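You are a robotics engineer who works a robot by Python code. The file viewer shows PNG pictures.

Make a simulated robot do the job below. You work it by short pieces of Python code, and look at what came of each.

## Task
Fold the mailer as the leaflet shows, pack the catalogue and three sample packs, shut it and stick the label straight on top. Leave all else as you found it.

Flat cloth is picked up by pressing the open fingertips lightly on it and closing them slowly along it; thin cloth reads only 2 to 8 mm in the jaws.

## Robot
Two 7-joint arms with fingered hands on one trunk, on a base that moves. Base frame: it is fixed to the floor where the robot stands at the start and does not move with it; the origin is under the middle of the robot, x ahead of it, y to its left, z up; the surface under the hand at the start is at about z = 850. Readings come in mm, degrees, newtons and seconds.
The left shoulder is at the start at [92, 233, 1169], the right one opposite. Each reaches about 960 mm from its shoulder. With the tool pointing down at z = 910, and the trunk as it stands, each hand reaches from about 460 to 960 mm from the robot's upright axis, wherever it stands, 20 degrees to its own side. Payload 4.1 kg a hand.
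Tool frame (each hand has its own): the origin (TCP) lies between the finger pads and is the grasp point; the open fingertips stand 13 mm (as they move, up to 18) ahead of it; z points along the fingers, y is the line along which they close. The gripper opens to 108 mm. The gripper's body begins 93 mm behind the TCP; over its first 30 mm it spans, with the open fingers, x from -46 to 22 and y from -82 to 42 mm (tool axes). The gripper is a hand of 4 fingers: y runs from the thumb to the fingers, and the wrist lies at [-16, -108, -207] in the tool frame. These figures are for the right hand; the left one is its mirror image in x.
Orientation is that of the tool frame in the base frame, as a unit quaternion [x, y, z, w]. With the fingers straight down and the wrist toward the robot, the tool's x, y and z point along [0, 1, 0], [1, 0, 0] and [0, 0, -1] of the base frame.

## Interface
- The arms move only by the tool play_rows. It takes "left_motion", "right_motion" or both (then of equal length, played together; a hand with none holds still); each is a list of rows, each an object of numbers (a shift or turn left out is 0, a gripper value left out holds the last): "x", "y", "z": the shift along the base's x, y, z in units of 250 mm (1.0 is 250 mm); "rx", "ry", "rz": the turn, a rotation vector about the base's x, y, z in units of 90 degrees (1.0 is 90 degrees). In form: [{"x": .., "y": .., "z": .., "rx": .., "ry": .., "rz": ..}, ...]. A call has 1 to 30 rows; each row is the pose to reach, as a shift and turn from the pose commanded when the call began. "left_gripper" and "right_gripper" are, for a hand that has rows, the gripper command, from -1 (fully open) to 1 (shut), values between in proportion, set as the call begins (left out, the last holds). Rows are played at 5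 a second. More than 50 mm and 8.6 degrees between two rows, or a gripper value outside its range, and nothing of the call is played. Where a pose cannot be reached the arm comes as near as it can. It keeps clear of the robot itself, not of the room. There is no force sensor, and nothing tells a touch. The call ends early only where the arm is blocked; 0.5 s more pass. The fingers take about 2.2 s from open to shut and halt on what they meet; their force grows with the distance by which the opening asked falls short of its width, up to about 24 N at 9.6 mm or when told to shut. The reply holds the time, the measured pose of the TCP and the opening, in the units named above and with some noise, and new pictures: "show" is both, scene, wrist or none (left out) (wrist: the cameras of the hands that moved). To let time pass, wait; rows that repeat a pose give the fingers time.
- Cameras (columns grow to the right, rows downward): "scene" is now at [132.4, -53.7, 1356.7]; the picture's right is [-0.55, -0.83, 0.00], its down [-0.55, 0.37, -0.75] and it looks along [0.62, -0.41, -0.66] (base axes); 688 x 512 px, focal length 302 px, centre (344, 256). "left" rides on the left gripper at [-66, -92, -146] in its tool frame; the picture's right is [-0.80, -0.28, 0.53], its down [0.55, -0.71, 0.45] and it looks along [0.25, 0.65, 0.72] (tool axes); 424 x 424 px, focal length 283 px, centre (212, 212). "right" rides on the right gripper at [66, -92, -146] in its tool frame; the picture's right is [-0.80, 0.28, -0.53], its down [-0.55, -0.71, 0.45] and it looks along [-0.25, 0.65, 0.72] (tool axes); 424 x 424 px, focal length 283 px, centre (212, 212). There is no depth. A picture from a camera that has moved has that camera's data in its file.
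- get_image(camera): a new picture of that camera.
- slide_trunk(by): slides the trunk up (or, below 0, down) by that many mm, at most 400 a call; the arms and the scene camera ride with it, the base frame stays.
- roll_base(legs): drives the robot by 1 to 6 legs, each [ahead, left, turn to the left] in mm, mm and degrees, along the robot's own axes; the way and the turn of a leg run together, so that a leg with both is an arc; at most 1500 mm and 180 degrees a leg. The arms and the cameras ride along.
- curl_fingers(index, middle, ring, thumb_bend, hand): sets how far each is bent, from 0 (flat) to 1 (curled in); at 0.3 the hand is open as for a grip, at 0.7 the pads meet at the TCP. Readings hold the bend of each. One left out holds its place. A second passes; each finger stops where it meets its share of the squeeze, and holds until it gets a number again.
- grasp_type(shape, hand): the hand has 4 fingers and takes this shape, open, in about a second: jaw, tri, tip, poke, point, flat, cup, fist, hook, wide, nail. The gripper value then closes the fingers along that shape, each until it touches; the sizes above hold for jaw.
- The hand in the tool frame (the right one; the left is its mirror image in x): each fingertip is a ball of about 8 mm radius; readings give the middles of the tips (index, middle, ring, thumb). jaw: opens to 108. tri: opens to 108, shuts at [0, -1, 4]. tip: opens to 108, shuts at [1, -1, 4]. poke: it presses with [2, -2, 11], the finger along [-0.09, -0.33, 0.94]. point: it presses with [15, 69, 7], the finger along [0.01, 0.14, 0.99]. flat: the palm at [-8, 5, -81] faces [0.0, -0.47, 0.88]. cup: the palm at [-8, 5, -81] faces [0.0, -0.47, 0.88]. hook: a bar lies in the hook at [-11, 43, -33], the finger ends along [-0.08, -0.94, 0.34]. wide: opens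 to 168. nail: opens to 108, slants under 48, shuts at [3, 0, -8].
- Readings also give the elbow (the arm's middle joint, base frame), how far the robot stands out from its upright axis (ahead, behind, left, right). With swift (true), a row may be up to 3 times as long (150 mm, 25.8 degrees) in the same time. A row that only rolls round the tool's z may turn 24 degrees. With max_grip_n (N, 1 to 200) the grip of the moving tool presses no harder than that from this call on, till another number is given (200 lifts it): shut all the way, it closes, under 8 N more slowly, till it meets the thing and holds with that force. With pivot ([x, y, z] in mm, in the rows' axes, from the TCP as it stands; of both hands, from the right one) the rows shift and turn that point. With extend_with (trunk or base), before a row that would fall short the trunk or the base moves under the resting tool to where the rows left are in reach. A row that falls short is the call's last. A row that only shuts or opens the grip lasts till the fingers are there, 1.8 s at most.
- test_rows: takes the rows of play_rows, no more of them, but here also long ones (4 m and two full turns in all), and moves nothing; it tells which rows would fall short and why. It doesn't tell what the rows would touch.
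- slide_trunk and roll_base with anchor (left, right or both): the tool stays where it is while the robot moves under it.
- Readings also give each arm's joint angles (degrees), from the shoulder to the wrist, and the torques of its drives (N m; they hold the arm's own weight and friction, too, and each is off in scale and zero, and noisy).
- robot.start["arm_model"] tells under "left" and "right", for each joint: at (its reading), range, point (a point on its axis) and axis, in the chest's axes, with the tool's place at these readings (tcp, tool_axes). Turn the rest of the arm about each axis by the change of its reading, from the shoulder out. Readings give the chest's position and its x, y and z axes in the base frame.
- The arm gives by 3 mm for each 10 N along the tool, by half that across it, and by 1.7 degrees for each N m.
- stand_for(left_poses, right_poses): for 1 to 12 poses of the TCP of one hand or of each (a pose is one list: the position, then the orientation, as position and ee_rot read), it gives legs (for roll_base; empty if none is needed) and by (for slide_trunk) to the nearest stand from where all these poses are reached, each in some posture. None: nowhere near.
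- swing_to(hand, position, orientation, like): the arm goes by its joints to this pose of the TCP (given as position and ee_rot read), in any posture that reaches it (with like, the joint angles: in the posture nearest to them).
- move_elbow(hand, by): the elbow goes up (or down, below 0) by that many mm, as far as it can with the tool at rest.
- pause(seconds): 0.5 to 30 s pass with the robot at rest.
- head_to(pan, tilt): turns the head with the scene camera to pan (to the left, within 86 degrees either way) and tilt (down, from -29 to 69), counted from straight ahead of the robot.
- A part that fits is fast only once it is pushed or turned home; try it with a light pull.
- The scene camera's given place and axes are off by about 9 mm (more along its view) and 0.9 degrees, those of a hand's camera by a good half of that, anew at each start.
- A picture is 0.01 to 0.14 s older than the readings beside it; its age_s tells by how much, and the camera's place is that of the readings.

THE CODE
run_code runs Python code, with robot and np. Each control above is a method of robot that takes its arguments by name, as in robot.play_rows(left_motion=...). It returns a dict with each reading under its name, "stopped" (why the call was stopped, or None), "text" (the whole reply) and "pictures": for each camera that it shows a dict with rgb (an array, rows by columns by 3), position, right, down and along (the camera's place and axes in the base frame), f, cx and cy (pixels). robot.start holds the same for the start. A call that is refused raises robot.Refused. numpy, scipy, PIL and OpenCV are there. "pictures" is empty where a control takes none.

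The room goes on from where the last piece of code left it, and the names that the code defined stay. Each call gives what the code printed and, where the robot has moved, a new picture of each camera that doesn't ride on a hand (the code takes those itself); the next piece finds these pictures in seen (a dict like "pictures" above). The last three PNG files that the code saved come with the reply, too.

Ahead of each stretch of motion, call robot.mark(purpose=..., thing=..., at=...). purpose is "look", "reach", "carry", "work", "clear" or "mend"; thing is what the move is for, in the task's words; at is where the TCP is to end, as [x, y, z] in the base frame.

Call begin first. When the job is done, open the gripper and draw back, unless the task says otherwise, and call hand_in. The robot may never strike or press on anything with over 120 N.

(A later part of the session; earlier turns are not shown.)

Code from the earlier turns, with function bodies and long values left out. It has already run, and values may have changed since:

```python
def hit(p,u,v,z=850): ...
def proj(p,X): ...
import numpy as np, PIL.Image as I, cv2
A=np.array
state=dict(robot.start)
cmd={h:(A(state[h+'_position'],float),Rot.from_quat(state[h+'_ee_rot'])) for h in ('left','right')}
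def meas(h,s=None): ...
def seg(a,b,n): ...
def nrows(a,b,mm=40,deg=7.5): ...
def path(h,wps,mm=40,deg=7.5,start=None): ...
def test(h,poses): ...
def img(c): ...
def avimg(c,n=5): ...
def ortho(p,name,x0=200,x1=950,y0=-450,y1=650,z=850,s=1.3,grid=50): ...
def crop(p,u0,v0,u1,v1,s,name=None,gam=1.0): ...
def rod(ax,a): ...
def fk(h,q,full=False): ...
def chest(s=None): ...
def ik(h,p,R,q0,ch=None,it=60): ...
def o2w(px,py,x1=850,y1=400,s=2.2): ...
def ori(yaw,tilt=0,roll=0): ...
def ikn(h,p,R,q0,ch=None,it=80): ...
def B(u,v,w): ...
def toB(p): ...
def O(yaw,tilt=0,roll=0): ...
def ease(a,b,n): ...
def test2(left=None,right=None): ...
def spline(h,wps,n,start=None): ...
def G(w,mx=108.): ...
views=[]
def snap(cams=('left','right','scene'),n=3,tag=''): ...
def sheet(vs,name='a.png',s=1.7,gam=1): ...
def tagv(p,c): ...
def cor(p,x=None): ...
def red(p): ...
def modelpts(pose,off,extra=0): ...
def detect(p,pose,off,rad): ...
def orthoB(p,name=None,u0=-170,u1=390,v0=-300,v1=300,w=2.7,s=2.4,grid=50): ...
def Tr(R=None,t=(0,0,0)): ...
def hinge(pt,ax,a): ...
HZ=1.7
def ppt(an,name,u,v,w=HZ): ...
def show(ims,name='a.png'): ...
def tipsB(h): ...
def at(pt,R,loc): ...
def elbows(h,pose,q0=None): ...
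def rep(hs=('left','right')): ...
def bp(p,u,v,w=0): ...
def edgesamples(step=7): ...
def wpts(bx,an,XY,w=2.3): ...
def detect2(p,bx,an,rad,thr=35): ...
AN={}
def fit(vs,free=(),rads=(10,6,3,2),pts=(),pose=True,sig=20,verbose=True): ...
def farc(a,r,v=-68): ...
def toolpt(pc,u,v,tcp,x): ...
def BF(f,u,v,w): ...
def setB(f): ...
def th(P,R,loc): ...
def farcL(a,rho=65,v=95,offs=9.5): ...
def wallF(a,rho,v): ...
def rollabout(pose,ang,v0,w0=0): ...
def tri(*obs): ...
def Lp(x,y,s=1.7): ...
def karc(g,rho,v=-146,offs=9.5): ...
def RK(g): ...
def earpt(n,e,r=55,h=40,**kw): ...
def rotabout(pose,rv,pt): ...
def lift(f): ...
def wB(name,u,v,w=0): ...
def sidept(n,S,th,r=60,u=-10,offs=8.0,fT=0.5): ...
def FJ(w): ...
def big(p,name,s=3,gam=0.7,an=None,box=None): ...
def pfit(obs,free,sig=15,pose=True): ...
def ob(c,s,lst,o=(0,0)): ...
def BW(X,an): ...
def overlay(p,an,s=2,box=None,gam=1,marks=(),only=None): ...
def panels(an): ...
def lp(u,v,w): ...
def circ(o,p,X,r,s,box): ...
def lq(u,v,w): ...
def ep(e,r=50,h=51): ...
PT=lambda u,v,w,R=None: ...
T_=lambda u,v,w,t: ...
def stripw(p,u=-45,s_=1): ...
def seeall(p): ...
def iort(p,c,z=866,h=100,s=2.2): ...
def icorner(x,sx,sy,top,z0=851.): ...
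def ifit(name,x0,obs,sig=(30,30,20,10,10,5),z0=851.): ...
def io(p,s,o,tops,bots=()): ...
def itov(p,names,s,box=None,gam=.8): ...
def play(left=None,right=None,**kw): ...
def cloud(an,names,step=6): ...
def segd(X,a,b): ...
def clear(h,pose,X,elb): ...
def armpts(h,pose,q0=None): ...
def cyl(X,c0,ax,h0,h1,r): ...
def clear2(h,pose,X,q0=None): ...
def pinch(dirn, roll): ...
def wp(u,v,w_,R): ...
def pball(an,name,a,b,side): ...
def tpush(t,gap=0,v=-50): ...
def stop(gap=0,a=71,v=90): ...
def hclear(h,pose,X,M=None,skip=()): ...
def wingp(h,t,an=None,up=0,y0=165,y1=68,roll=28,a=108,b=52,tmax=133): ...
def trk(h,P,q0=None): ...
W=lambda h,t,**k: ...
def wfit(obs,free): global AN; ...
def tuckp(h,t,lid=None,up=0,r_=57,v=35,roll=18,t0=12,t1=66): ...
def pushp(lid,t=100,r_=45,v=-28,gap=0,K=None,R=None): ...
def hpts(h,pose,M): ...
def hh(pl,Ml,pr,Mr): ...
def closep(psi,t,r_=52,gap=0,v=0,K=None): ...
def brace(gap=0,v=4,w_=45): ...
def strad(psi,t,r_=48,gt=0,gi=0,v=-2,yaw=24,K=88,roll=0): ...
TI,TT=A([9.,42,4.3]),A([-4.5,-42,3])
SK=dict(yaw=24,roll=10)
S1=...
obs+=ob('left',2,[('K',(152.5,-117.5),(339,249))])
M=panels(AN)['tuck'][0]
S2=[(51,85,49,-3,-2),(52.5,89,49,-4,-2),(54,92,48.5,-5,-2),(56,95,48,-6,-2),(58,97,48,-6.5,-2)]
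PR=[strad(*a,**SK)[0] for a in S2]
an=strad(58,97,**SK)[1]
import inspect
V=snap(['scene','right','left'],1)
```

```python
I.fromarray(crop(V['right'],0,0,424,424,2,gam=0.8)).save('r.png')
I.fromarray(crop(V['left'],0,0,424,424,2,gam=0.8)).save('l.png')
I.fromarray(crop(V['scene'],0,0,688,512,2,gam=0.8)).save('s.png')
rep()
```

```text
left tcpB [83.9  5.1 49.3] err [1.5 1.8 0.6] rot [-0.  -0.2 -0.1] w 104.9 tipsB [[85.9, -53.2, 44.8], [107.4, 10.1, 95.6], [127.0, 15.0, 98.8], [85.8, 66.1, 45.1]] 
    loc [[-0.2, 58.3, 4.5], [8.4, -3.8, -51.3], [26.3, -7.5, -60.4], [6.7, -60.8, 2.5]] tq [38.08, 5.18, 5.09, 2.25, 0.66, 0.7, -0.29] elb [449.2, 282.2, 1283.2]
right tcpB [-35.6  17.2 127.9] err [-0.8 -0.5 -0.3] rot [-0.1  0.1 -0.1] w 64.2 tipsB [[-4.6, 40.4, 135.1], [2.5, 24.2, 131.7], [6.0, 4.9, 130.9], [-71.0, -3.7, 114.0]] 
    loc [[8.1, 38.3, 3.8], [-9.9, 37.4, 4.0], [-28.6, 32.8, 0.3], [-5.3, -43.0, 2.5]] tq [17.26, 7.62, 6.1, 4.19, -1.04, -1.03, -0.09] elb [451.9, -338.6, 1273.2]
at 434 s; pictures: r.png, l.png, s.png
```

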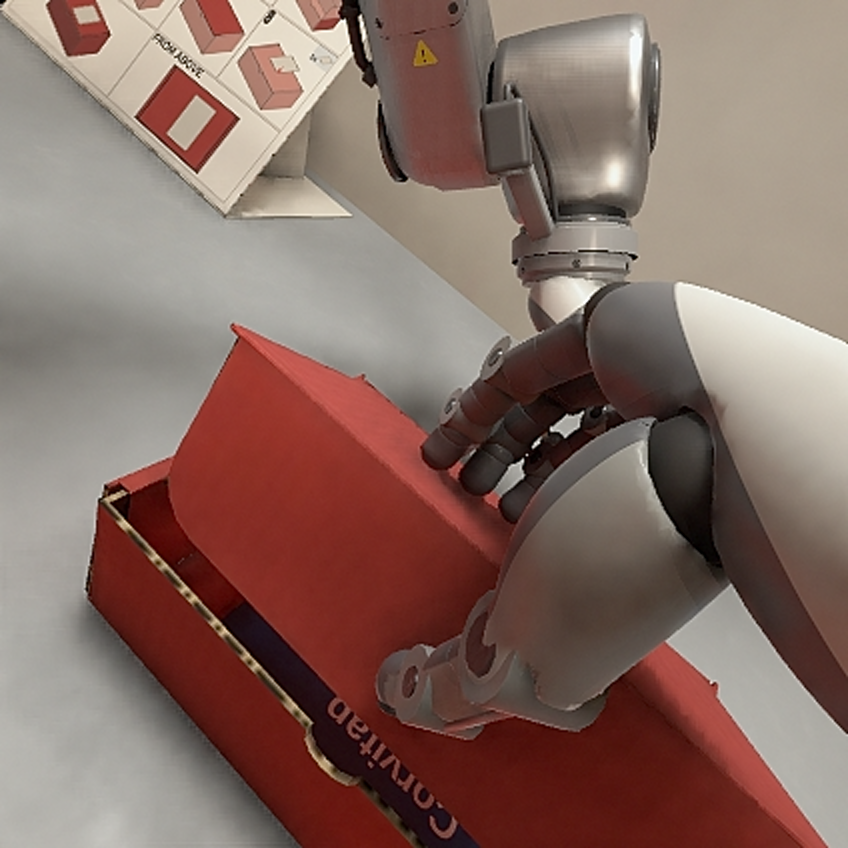

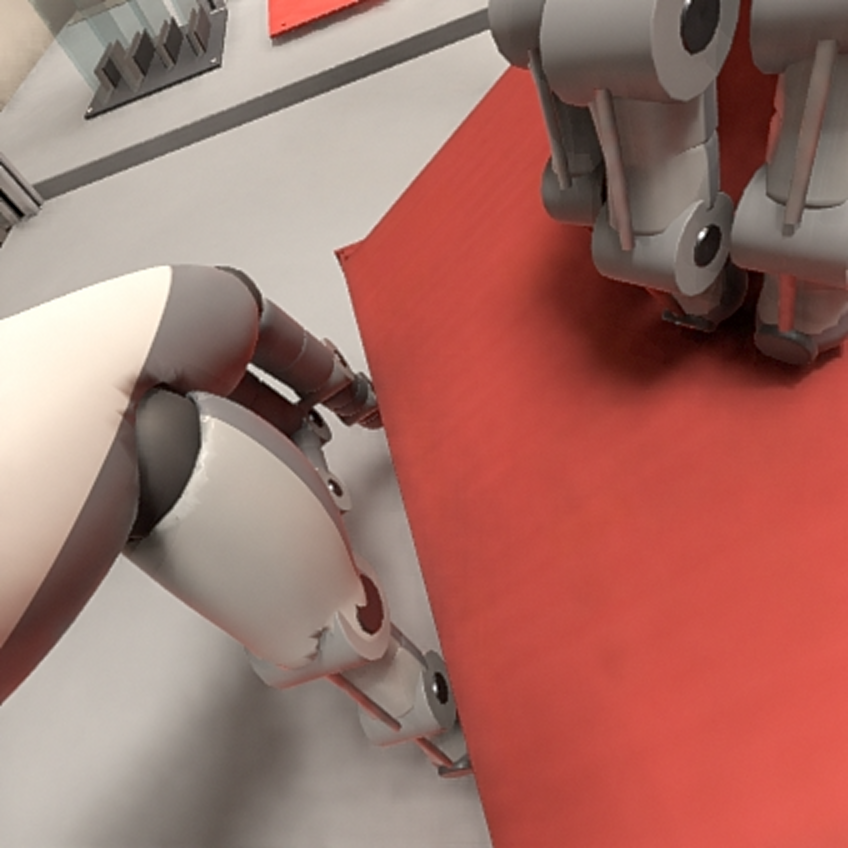

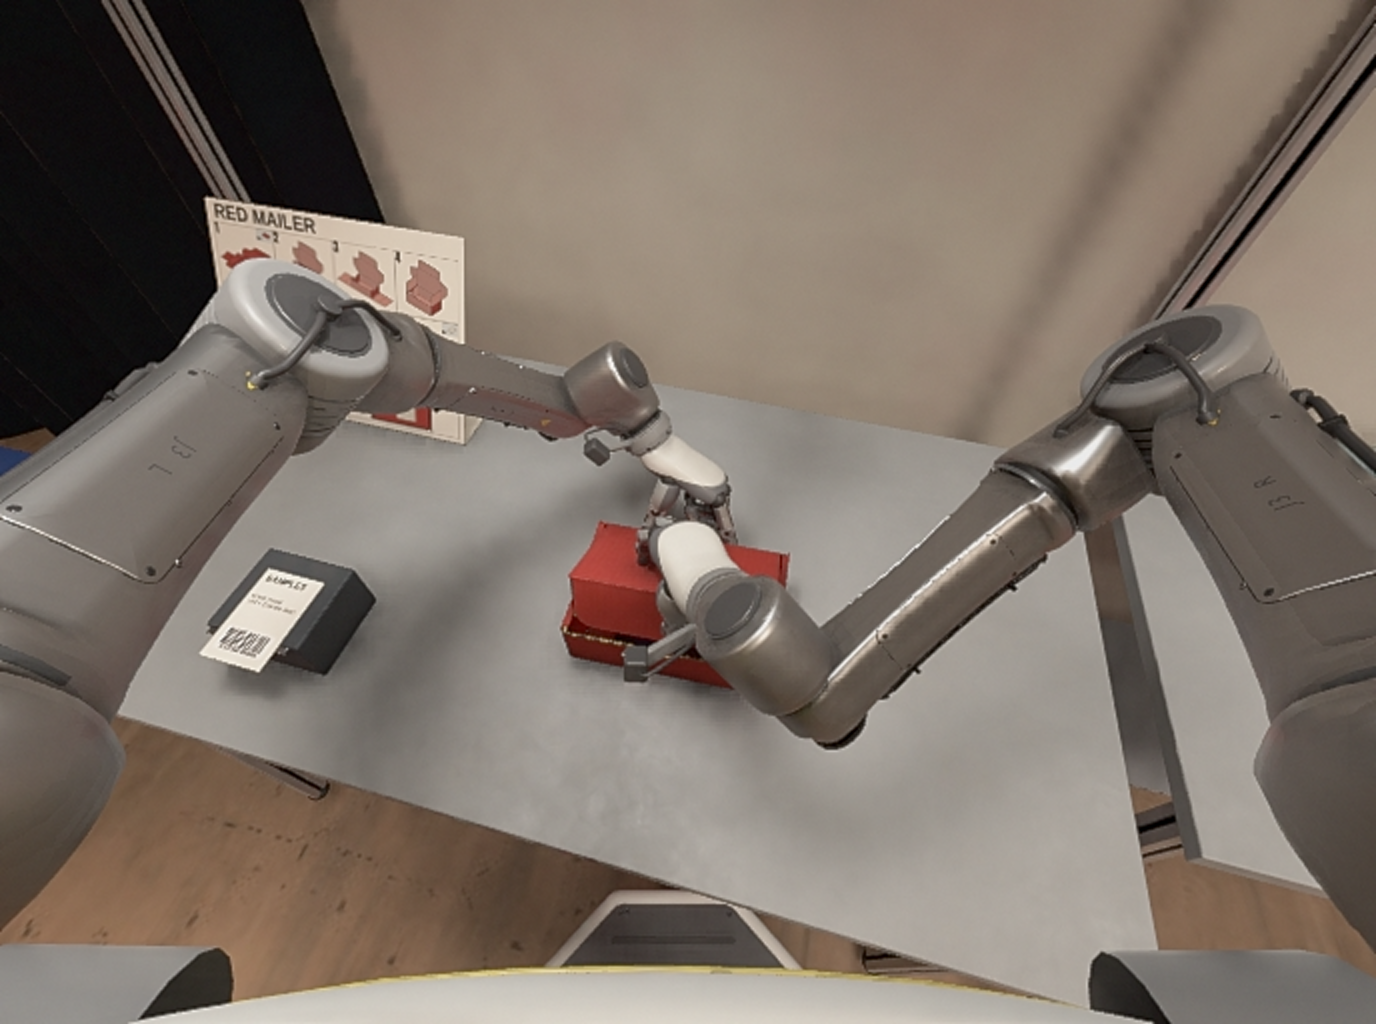

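```python
for a in [(58,97,48,-6.5,-2),(62,97,48,-5,-2),(65,97,47,-5,-2),(68,96,45,-4,-2),(71,95,38,-3,-2),(74,94,30,-2,-2),(78,93,20,-2,-2),(82,92,10,-2,-2)]:
    ps,an,tl,d=strad(*a,**SK)
    p,R=ps
    Pn=panels(an)
    tip=ppt(an,'tuck',301+70,0); edge=ppt(an,'tuck',301,0)
    print(a,'tilt',round(tl,1),'d',round(d),'thumb',toB(p+R.apply(TT)).round(1),'idx',toB(p+R.apply(TI)).round(1),'tip',tip.round(1),'edge',edge.round(1))
print(ppt(AN,'F',-76.3-78,0) if 'F' in panels(AN) else list(panels(AN)))
print(HZ)
for k,(M,P) in panels(AN).items(): print(k,np.round(P,1).tolist())
```

```text
(58, 97, 48, -6.5, -2) tilt 14.4 d 50 thumb [-69.5  -2.  114.1] idx [ -0.9  43.3 136. ] tip [-76.6   0.   93.1] edge [-47.    0.  156.5]
(62, 97, 48, -5, -2) tilt 17.8 d 49 thumb [-73.1  -2.  104.2] idx [ -5.8  42.8 130.9] tip [-77.2   0.   82.2] edge [-52.2   0.  147.6]
(65, 97, 47, -5, -2) tilt 19.2 d 50 thumb [-74.   -2.   97.1] idx [ -7.3  42.5 125.8] tip [-77.3   0.   74. ] edge [-55.6   0.  140.6]
(68, 96, 45, -4, -2) tilt 19.9 d 50 thumb [-75.9  -2.   91.6] idx [ -9.6  42.3 121.2] tip [-78.    0.   66.2] edge [-58.7   0.  133.5]
(71, 95, 38, -3, -2) tilt 16.3 d 53 thumb [-76.5  -2.   90.8] idx [ -8.6  43.  115.4] tip [-78.4   0.   58.3] edge [-61.5   0.  126.2]
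(74, 94, 30, -2, -2) tilt 12.4 d 56 thumb [-76.9  -2.   90.9] idx [ -7.6  43.6 110. ] tip [-78.3   0.   50.3] edge [-63.8   0.  118.8]
(78, 93, 20, -2, -2) tilt 8.2 d 60 thumb [-76.3  -2.   90.1] idx [ -6.   44.1 103.1] tip [-77.2   0.   39.6] edge [-66.3   0.  108.7]
(82, 92, 10, -2, -2) tilt 4.4 d 63 thumb [-76.1  -2.   89.3] idx [-5.2 44.4 96.7] tip [-75.4   0.   28.9] edge [-68.1   0.   98.5]
[-81.21904872   0.          79.54473624]
1.7
base [[-76.3, -120.5], [76.3, -120.5], [76.3, 120.5], [-76.3, 120.5]]
F [[-76.3, -117.5], [-152.8, -117.5], [-152.8, -11.0], [-143.0, -6.0], [-143.0, 6.0], [-152.8, 11.0], [-152.8, 117.5], [-76.3, 117.5]]
K [[76.3, -117.5], [152.5, -117.5], [152.5, 117.5], [76.3, 117.5]]
lid [[152.5, -109.5], [301.0, -109.5], [301.0, 109.5], [152.5, 109.5]]
tuck [[301, -105], [355, -103], [367, -97], [371, -86], [371, 86], [367, 97], [355, 103], [301, 105]]
eFL [[-79.0, 117.5], [-79.5, 186.0], [-83.0, 189.5], [-135.5, 189.5], [-147.5, 165.0], [-150.0, 117.5]]
eKL [[79.0, 117.5], [79.5, 186.0], [83.0, 189.5], [135.0, 189.5], [147.0, 165.0], [150.0, 117.5]]
SL [[-77.0, 120.5], [-77.0, 196.5], [77.0, 196.5], [77.0, 120.5]]
TL [[-73.0, 196.5], [-73.0, 203.5], [73.0, 203.5], [73.0, 196.5]]
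IL [[-73.0, 203.5], [-70.5, 278.5], [-54.0, 278.5], [-53.0, 281.5], [-26.0, 281.5], [-25.0, 278.5], [25.0, 278.5], [26.0, 281.5], [53.0, 281.5], [54.0, 278.5], [70.5, 278.5], [73.0, 203.5]]
WL [[155.0, 109.5], [158.0, 125.0], [167.0, 140.0], [186.0, 158.0], [216.0, 177.0], [271.0, 177.0], [291.0, 109.5]]
eFR [[-79.0, -117.5], [-79.5, -186.0], [-83.0, -189.5], [-135.5, -189.5], [-147.5, -165.0], [-150.0, -117.5]]
eKR [[79.0, -117.5], [79.5, -186.0], [83.0, -189.5], [135.0, -189.5], [147.0, -165.0], [150.0, -117.5]]
SR [[-77.0, -120.5], [-77.0, -196.5], [77.0, -196.5], [77.0, -120.5]]
TR [[-73.0, -196.5], [-73.0, -203.5], [73.0, -203.5], [73.0, -196.5]]
IR [[-73.0, -203.5], [-70.5, -278.5], [-54.0, -278.5], [-53.0, -281.5], [-26.0, -281.5], [-25.0, -278.5], [25.0, -278.5], [26.0, -281.5], [53.0, -281.5], [54.0, -278.5], [70.5, -278.5], [73.0, -203.5]]
WR [[155.0, -109.5], [158.0, -125.0], [167.0, -140.0], [186.0, -158.0], [216.0, -177.0], [271.0, -177.0], [291.0, -109.5]]
at 434 s; pictures: none, as the robot has not moved
```

```python
P=[strad(*a,**SK)[0] for a in [(60,97,48,-6,-2),(62.5,97,48,-5.5,-2),(65,97,47,-5,-2),(67,96.5,46,-4.5,-2),(68,96,45,-4,-2)]]
print(test('right',P))
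robot.mark(purpose='work',thing='lid of the mailer',at=P[-1][0].round().tolist())
r=play(right=P); rep(['right'])
V=snap(['scene','right','left'],1)
I.fromarray(crop(V['right'],0,0,424,424,2,gam=0.8)).save('r.png')
I.fromarray(crop(V['scene'],250,220,430,370,5,gam=0.8)).save('s.png')
```

```text
every row is in reach
right fingertips at the last pose, as now bent (base frame): [[488.0, 51.0, 971.0], [493.0, 34.0, 968.0], [493.0, 15.0, 967.0], [418.0, 20.0, 942.0]]
right at [454.4  33.7 962. ] err [ 0.4 -0.1  1.6] 0.6 w 65.3 q [69.8, 31.5, -120.6, 127.6, -13.8, -87.6, 132.3] elb [442.7, -333.4, 1240.6]
right tcpB [-42.2  17.1 111. ] err [ 0.5 -0.1  1.6] rot [ 0.2 -0.3 -0.5] w 65.3 tipsB [[-11.9, 39.7, 122.1], [-2.7, 24.3, 118.9], [-1.0, 4.3, 117.4], [-76.1, -3.0, 92.9]] 
    loc [[8.1, 38.3, 3.8], [-10.0, 39.4, 4.4], [-28.6, 32.8, 0.3], [-5.3, -43.0, 2.5]] tq [17.12, 6.64, 6.0, 4.92, -1.01, -0.72, -0.11] elb [442.7, -333.4, 1240.6]
at 435 s; pictures: scene, r.png, s.png
```

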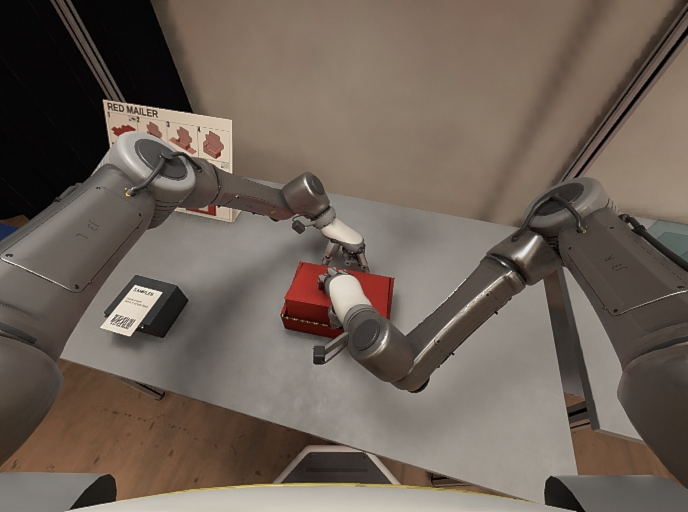

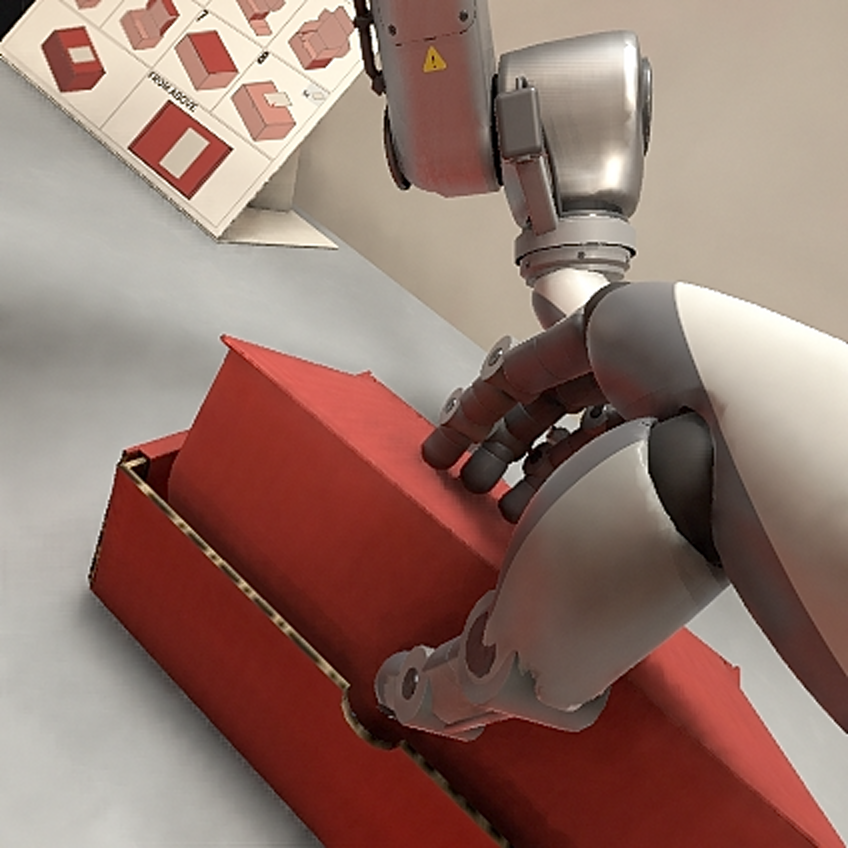

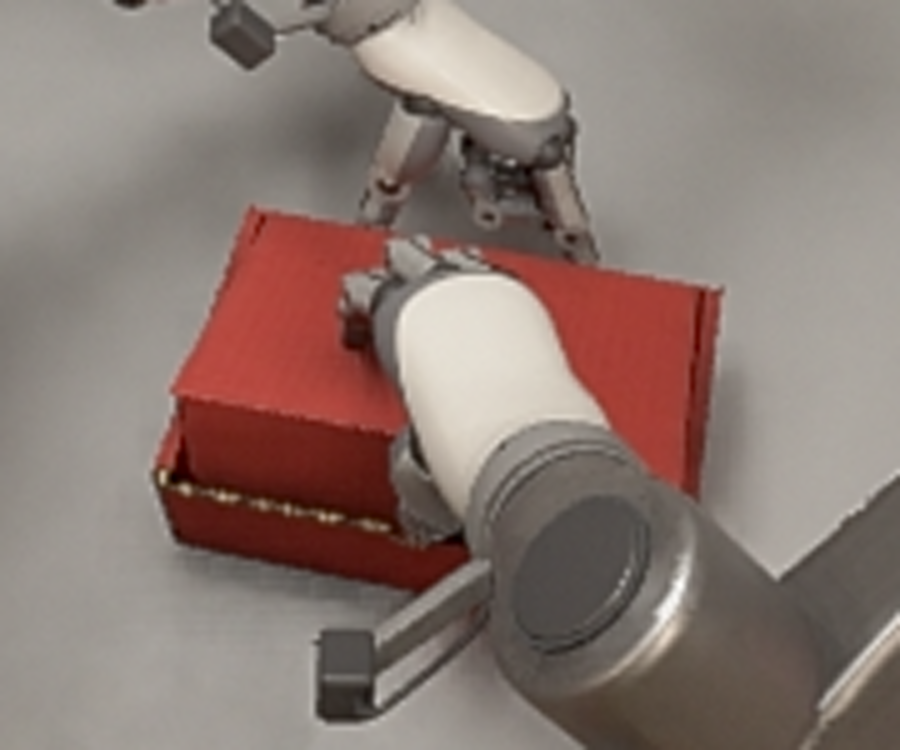

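```python
LOC=A(state['right_fingertips'])
def lidpress(psi,tl,roll,gi=-2,d=50,v=41,yaw=24,K=88):
    an={**AN,'lid':psi+90-K,'K':K}; M=panels(an)['lid'][0]; Ml=np.linalg.inv(M); R=O(yaw,tl,roll)
    Pi=BW((M@A([301-d,v,HZ-9-gi,1]))[None,:3],an)[0]; p=Pi-R.apply(LOC[0])
    hs=[(Ml@np.r_[toB(p+R.apply(x)),1])[:3] for x in LOC]
    return (p,R),A([[301-h[0],h[1],HZ-9-h[2]] for h in hs]).round(1),toB(p+R.apply(LOC[3])).round(1)
print(toB(cmd['right'][0]))
seq=[(68,19.9,10,-2,52),(71,16.5,9,-2,52),(74.5,12.5,7.5,-2,52),(78,8.5,6,-2.5,52),(81.5,4.5,4,-3,52),(85,1,2.5,-3,52),(88,-2,1,-3,52),(90,-4,0,-3,52)]
for a in seq:
    ps,h,t=lidpress(*a); print(a,toB(ps[0]).round(1),h.tolist(),t)
```

```text
[-42.60999759  17.11912147 109.40828623]
(68, 19.9, 10, -2, 52) [-38.   18.1 109.7] [[52.0, 41.0, -2.0], [61.8, 25.7, -1.4], [64.1, 5.7, -2.1], [3.3, -2.2, -52.6]] [-71.9  -2.2  91.8]
(71, 16.5, 9, -2, 52) [-40.7  17.9 107.4] [[52.0, 41.0, -2.0], [61.6, 25.6, -1.9], [63.4, 5.5, -2.1], [-2.2, -2.9, -45.9]] [-75.5  -2.9  92. ]
(74.5, 12.5, 7.5, -2, 52) [-43.4  17.8 104.7] [[52.0, 41.0, -2.0], [61.2, 25.4, -2.2], [62.6, 5.3, -1.6], [-7.7, -3.5, -37.3]] [-79.1  -3.5  92.3]
(78, 8.5, 6, -2.5, 52) [-45.6  17.7 101.5] [[52.0, 41.0, -2.5], [60.9, 25.2, -3.0], [62.1, 5.1, -1.5], [-12.0, -4.0, -28.5]] [-82.   -4.   92.2]
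(81.5, 4.5, 4, -3, 52) [-47.3  17.7  98.3] [[52.0, 41.0, -3.0], [60.6, 25.0, -3.5], [61.7, 5.1, -1.0], [-15.0, -4.3, -19.1]] [-84.2  -4.3  92. ]
(85, 1, 2.5, -3, 52) [-48.3  17.9  95. ] [[52.0, 41.0, -3.0], [60.5, 25.0, -3.6], [61.7, 5.1, -0.3], [-16.5, -4.3, -9.7]] [-85.5  -4.3  91.5]
(88, -2, 1, -3, 52) [-48.8  18.   92.2] [[52.0, 41.0, -3.0], [60.4, 24.9, -3.7], [61.9, 5.2, 0.4], [-16.8, -4.3, -1.5]] [-86.   -4.3  91.1]
(90, -4, 0, -3, 52) [-48.9  18.2  90.3] [[52.0, 41.0, -3.0], [60.3, 24.9, -3.7], [62.1, 5.3, 0.9], [-16.6, -4.2, 4.0]] [-86.1  -4.2  90.8]
at 435 s; pictures: none, as the robot has not moved
```

```python
seq=[(70.5,17,9,-2,47.5),(74,13,7.5,-2,47.5),(78,8.5,6,-2.5,47.5),(81.5,4.5,4.5,-3,47.5),(85,1,3.5,-3,47.5),(88,-2,2.5,-3,47.5),(90,-4,2,-3,47.5)]
P=[lidpress(*a,v=40)[0] for a in seq]
print(test('right',P)); print([lidpress(*a,v=40)[2].tolist() for a in seq])
print(clear2('right',P[-1],cloud(AN,['base'],20)) if False else '')
# distance between the two hands' arms
print(toB(P[-1][0]+P[-1][1].apply([-16,-108,-207])), toB(meas('left')[0]+meas('left')[1].apply([16,-108,-207])))
```

```text
every row is in reach
right fingertips at the last pose, as now bent (base frame): [[478.0, 53.0, 935.0], [484.0, 36.0, 934.0], [483.0, 17.0, 938.0], [403.0, 20.0, 941.0]]
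[[-79.3, -3.8, 93.6], [-83.0, -4.5, 93.7], [-86.4, -5.0, 93.1], [-88.6, -5.3, 92.6], [-89.9, -5.4, 91.7], [-90.5, -5.3, 90.9], [-90.6, -5.2, 90.4]]

[-129.20652434  -42.1310169   303.37832502] [156.50398403 116.92237797 241.17359251]
at 435 s; pictures: scene
```

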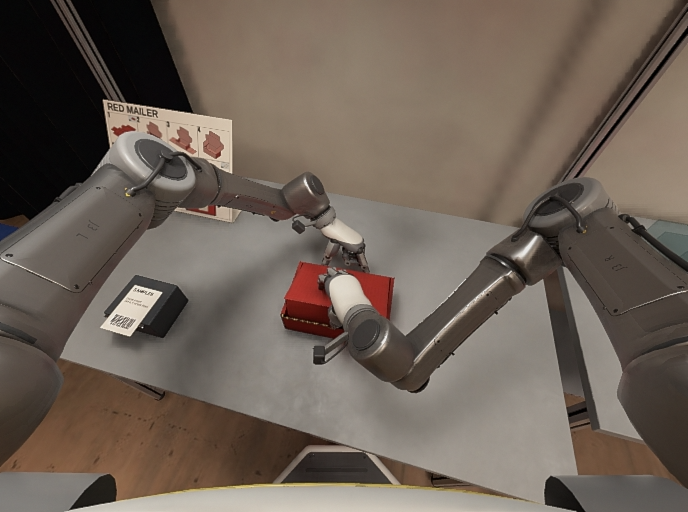

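```python
robot.mark(purpose='work',thing='lid of the mailer',at=P[-1][0].round().tolist())
r=play(right=P); rep()
V=snap(['scene','right','left'],1)
I.fromarray(crop(V['right'],0,0,424,424,2,gam=0.8)).save('r.png')
I.fromarray(crop(V['left'],0,0,424,424,2,gam=0.8)).save('l.png')
I.fromarray(crop(V['scene'],250,220,430,370,5,gam=0.8)).save('s.png')
```

```text
right at [444.5  35.8 942. ] err [1.2 0.3 1. ] 0.5 w 68.2 q [77.7, 29.7, -113.1, 127.9, 22.0, -78.0, 123.2] elb [464.7, -303.5, 1289.0]
left tcpB [83.8  4.1 49.2] err [1.4 0.9 0.5] rot [-0.2  0.1 -0.1] w 105.2 tipsB [[86.3, -56.2, 46.6], [107.4, 9.3, 95.4], [127.0, 14.2, 98.5], [85.7, 65.2, 44.8]] 
    loc [[-0.3, 60.4, 2.7], [8.4, -3.8, -51.3], [26.3, -7.5, -60.4], [6.7, -60.8, 2.5]] tq [38.98, 4.7, 4.6, 1.73, 0.68, 0.71, -0.31] elb [448.0, 285.4, 1281.5]
right tcpB [-52.3  17.5  91. ] err [1.1 0.5 1. ] rot [-0.  -0.5 -0.1] w 68.2 tipsB [[-18.7, 42.2, 85.4], [-10.2, 25.7, 84.1], [-2.8, 9.0, 87.0], [-89.6, -3.5, 89.6]] 
    loc [[8.9, 41.0, 3.4], [-9.7, 42.1, 4.0], [-27.8, 42.0, 0.6], [-4.2, -42.5, 3.9]] tq [15.76, 5.56, 5.05, 4.98, -0.23, 0.08, -0.02] elb [464.7, -303.5, 1289.0]
at 437 s; pictures: scene, r.png, l.png, s.png
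```

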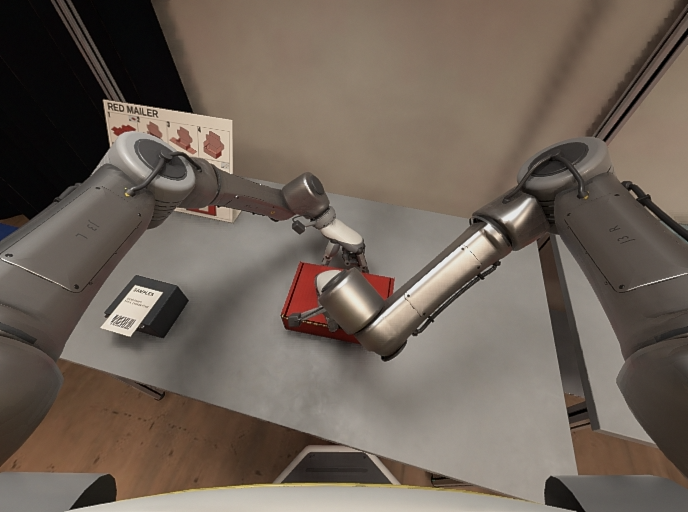

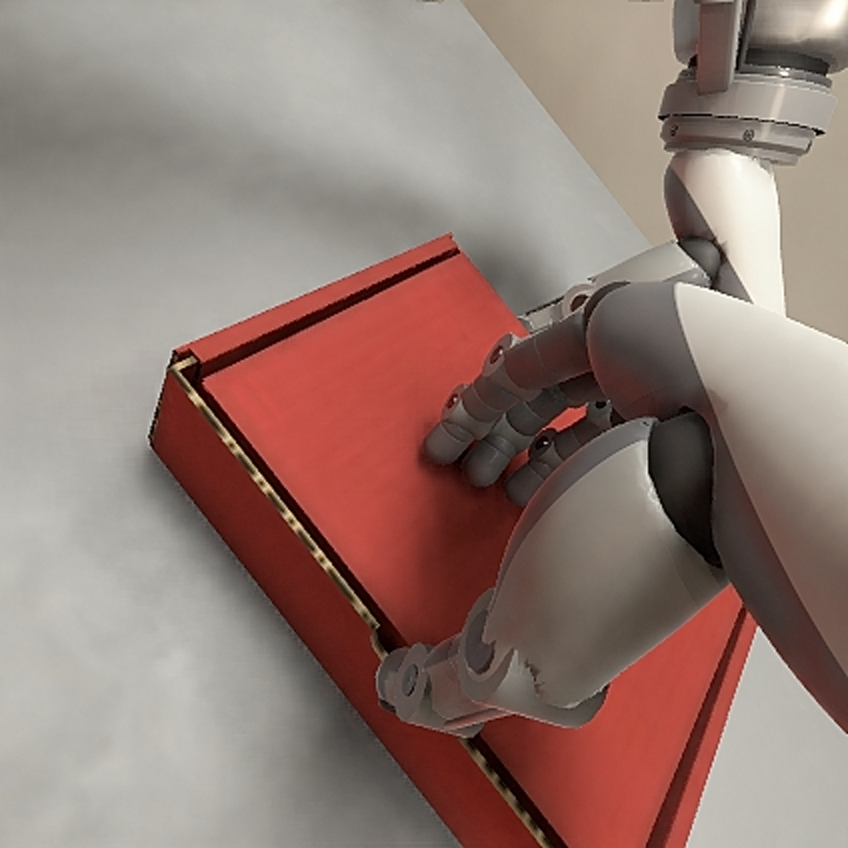

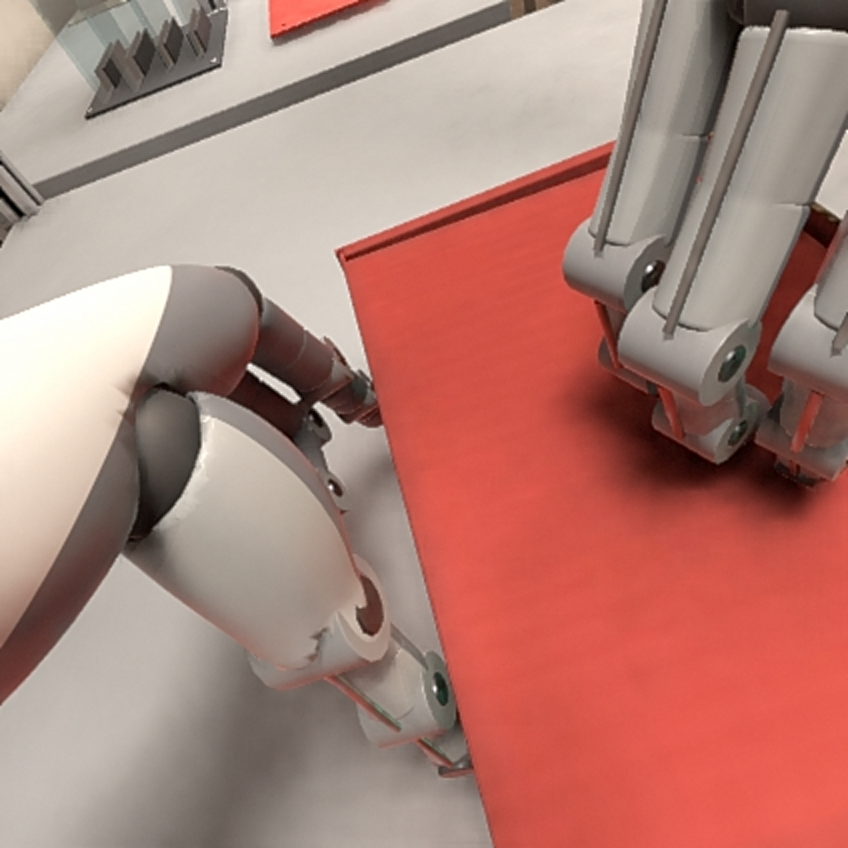

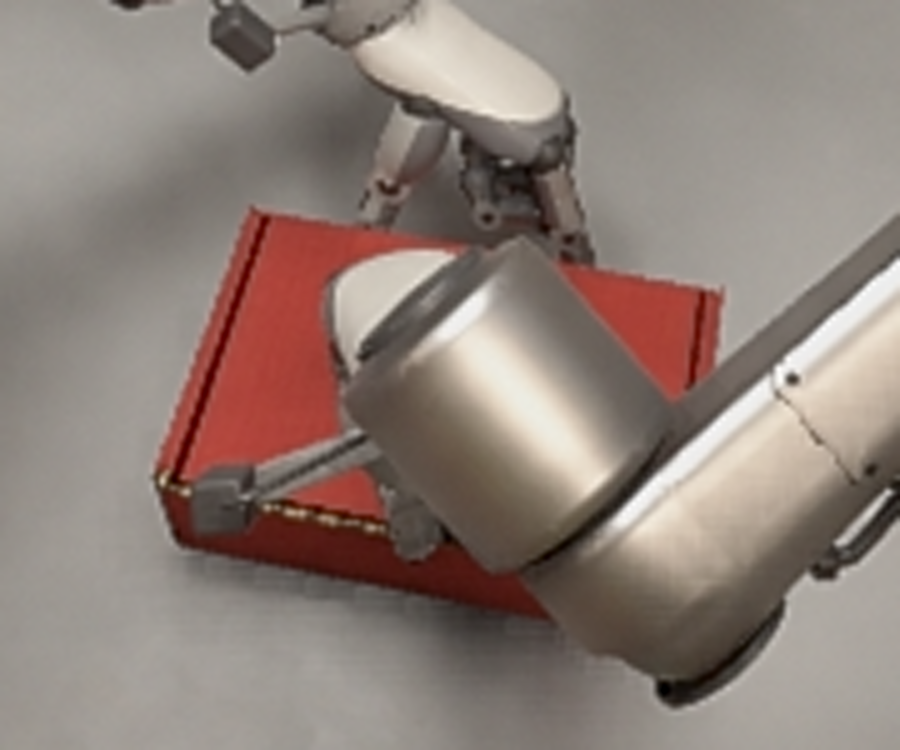

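```python
p0,R0=cmd['right']
P=[(p0+[0,0,z],R0) for z in (4,10,19,28,34)]
robot.mark(purpose='clear',thing='lid of the mailer',at=P[-1][0].round().tolist())
r=play(right=P); rep(['right'])
V=snap(['scene','right','left'],3)
AN.update(lid=90,tuck=92)
I.fromarray(overlay(V['right'],AN,2,gam=0.8,only=['lid','F','TL','TR'])).save('r.png')
I.fromarray(overlay(V['left'],AN,2,gam=0.8,only=['lid','F','TL','TR'])).save('l.png')
I.fromarray(crop(V['right'],40,90,300,424,4,gam=0.8)).save('s.png')
```

```text
right at [443.2  35.2 974.1] err [-0.1 -0.3 -0.9] 0.5 w 67.7 q [81.4, 31.4, -110.9, 131.8, 26.2, -79.0, 123.2] elb [468.6, -304.2, 1318.3]
right tcpB [-53.4  16.7 123.1] err [-0.1 -0.3 -0.9] rot [ 0.  -0.4 -0.3] w 67.7 tipsB [[-19.8, 41.3, 117.4], [-11.9, 24.4, 114.8], [-4.0, 8.1, 119.0], [-90.9, -4.2, 121.7]] 
    loc [[8.9, 41.0, 3.4], [-9.9, 41.6, 5.4], [-27.8, 42.0, 0.6], [-4.2, -42.5, 3.9]] tq [18.18, 5.85, 7.9, 3.88, -1.26, -0.43, -0.1] elb [468.6, -304.2, 1318.3]
at 440 s; pictures: scene, r.png, l.png, s.png
```

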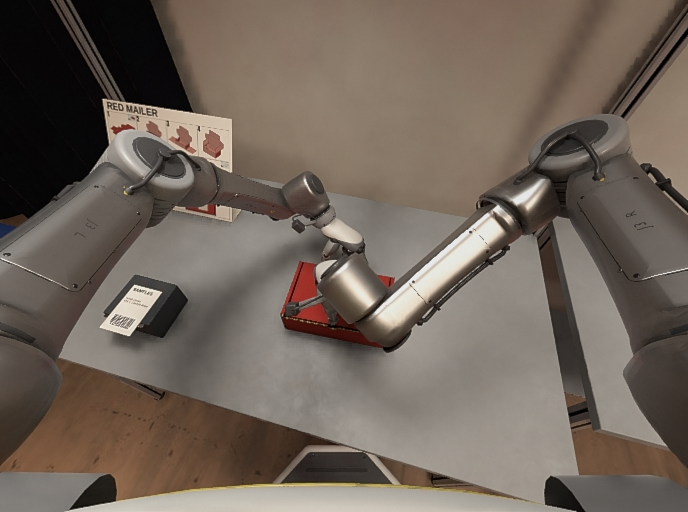

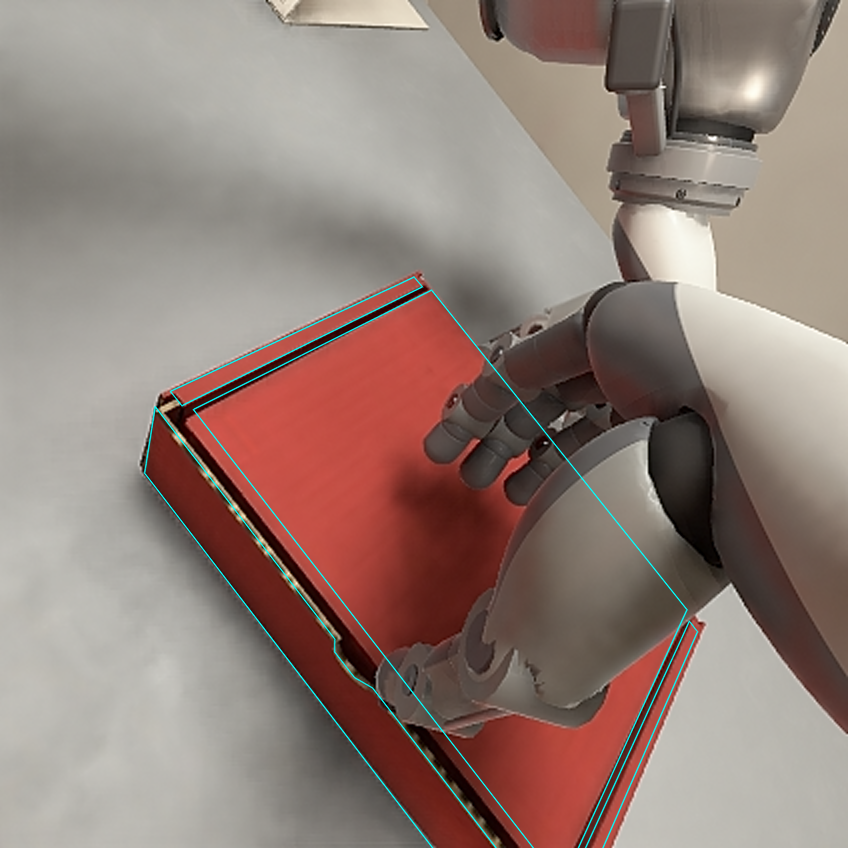

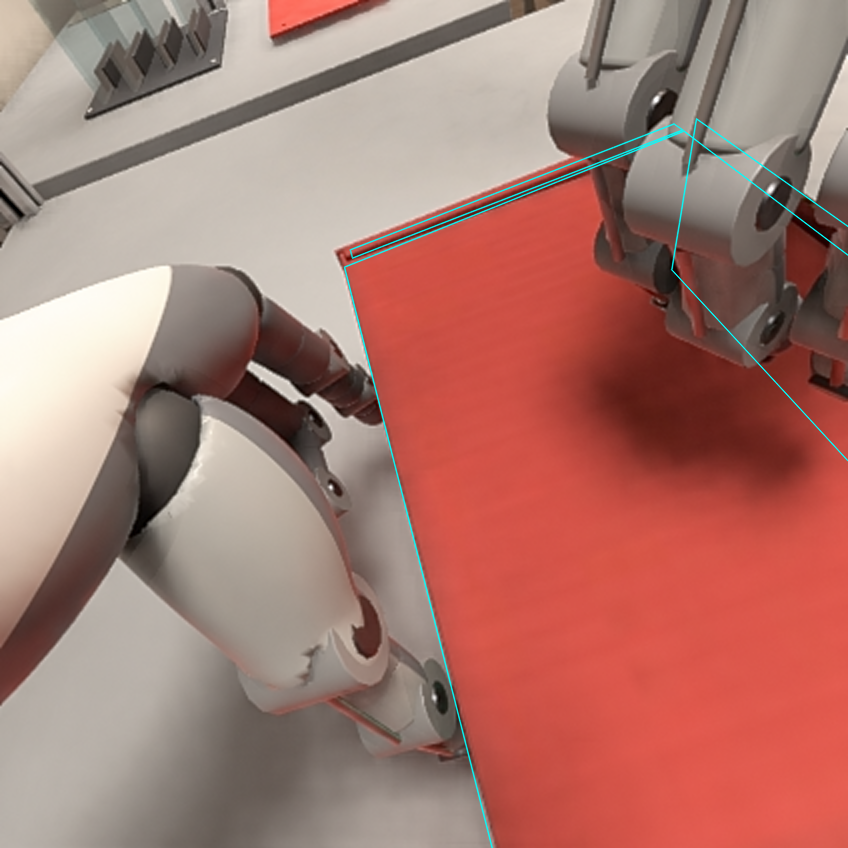

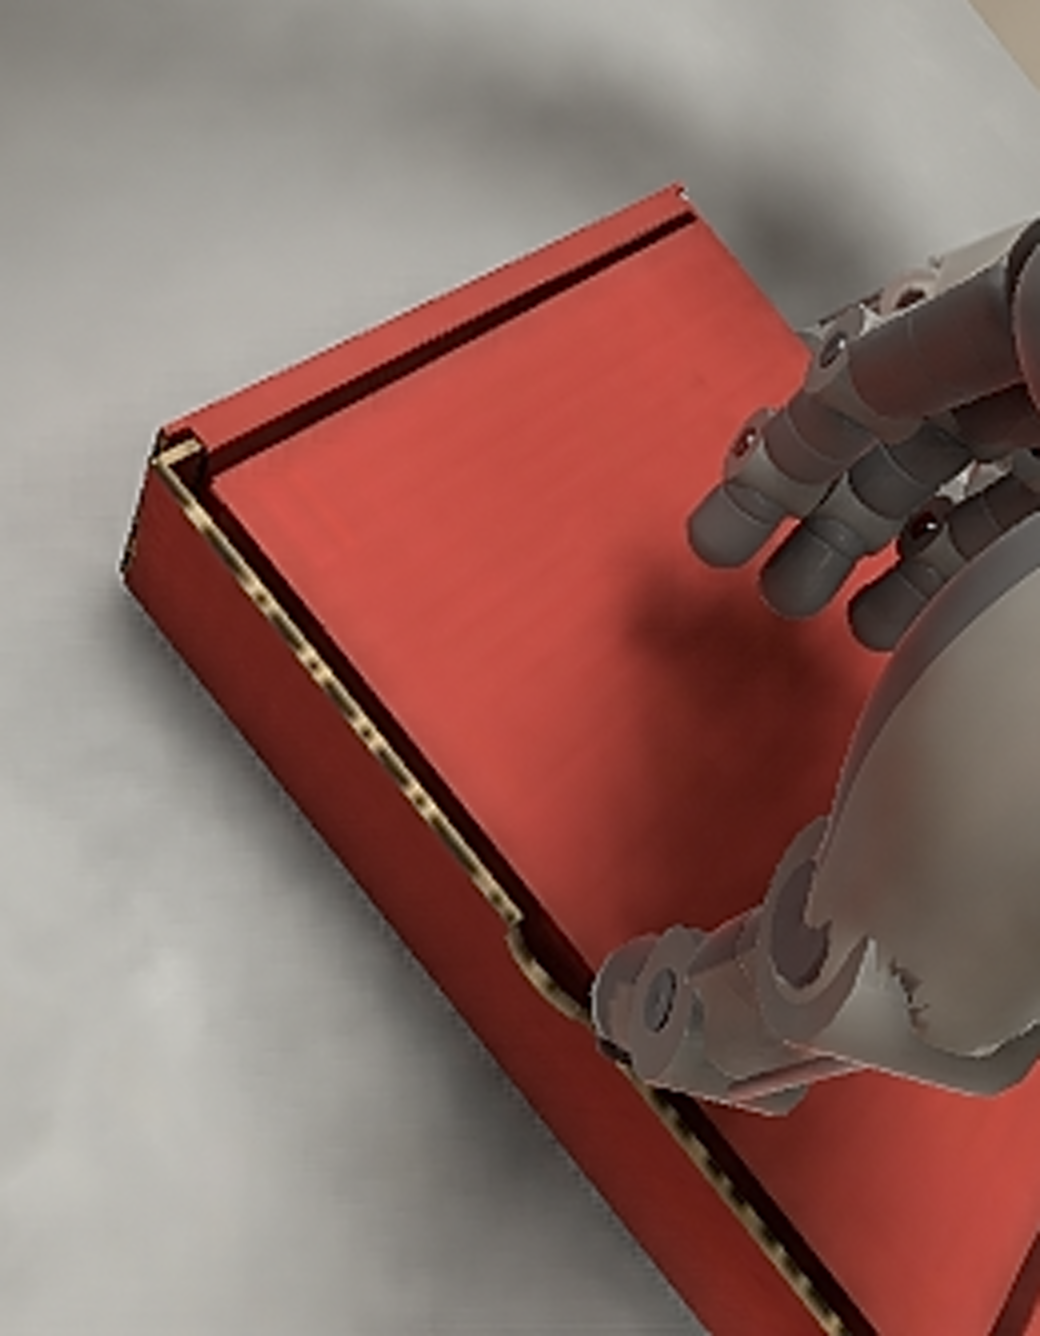

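```python
print(len(views))
# rank views by resolution on the leaflet's 'from above' panel and on the label
def rank(X,top=8):
    out=[]
    for i,p in enumerate(views):
        c=cor(p); d=X-A(c['position']); z=d@A(c['along'])
        if z<30: continue
        q=proj(c,X); H_,W_=p['rgb'].shape[:2]
        if 20<q[0]<W_-20 and 20<q[1]<H_-20: out.append((round(z/c['f'],2),i,p['cam'],q.round().tolist(),A(c['position']).round().tolist()))
    return sorted(out)[:top]
for x in rank(A([790,440,900.]),14): print(x)
print()
for x in rank(A([440,500,935.]),30): print(x)
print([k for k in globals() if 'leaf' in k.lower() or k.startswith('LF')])
```

```text
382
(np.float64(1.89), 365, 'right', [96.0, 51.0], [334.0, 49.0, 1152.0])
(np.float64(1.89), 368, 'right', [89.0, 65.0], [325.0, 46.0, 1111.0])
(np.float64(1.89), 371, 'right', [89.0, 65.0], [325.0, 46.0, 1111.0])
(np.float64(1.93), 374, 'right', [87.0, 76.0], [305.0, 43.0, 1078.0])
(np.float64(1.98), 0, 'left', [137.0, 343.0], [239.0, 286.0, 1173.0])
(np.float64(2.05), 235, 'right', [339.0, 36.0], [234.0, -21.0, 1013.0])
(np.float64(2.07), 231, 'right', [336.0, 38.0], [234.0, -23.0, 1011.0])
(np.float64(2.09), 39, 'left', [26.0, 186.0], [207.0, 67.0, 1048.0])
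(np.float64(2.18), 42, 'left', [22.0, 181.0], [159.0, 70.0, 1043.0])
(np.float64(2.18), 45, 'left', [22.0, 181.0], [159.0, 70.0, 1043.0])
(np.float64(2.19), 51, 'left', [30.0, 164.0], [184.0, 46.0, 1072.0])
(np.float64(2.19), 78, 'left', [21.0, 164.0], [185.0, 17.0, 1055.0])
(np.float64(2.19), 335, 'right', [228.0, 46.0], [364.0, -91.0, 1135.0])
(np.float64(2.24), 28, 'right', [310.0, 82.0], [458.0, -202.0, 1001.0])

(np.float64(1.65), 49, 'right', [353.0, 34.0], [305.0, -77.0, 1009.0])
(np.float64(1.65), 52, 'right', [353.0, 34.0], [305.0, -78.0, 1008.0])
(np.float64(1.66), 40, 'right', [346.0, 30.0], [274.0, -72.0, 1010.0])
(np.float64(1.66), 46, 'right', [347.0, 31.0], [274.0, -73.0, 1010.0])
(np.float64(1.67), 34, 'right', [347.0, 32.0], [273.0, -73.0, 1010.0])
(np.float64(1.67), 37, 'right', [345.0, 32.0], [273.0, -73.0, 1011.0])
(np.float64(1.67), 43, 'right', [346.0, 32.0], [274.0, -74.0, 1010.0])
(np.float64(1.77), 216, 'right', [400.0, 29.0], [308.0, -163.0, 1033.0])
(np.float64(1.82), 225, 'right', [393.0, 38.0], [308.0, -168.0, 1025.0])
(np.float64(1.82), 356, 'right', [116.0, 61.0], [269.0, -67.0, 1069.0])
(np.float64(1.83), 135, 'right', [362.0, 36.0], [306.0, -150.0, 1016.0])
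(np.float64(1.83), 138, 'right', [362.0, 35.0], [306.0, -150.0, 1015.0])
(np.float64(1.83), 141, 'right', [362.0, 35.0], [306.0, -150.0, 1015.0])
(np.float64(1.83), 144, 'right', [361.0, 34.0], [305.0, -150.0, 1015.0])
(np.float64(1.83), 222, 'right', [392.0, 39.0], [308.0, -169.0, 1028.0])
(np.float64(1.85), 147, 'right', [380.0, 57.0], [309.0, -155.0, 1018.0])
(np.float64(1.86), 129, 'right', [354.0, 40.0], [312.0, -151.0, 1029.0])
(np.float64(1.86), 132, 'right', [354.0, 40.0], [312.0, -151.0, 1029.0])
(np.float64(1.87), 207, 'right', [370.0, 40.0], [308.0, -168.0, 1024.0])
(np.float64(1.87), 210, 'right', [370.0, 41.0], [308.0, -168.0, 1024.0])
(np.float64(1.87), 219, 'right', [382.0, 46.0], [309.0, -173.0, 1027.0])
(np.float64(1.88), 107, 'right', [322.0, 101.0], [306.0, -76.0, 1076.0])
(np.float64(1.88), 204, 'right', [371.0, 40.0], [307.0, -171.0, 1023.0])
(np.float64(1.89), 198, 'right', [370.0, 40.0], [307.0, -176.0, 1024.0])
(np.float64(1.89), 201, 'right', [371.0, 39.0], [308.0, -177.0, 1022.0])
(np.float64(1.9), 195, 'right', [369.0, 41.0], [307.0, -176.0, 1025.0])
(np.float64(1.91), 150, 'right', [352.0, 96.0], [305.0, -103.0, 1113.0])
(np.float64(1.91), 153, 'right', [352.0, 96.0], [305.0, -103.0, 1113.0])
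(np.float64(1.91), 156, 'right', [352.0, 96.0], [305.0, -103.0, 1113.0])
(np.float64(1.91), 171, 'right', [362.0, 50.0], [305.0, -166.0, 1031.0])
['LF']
at 440 s; pictures: none, as the robot has not moved
```

```python
I.fromarray(crop(views[374],0,0,190,130,7,gam=1.0)).save('a.png')
I.fromarray(crop(views[-3] if views[-3]['cam']=='scene' else V['scene'],85,260,200,350,10,gam=0.7)).save('b.png')
ims=[crop(views[37],290,0,424,100,4,gam=0.6),crop(views[356],50,10,184,110,4,gam=0.6),crop(views[107],255,50,389,150,4,gam=0.6),crop(views[150],285,46,419,146,4,gam=0.6)]
I.fromarray(np.vstack([np.hstack(ims[:2]),np.hstack(ims[2:])])).save('c.png')
```

```text
at 440 s; pictures: a.png, b.png, c.png
```

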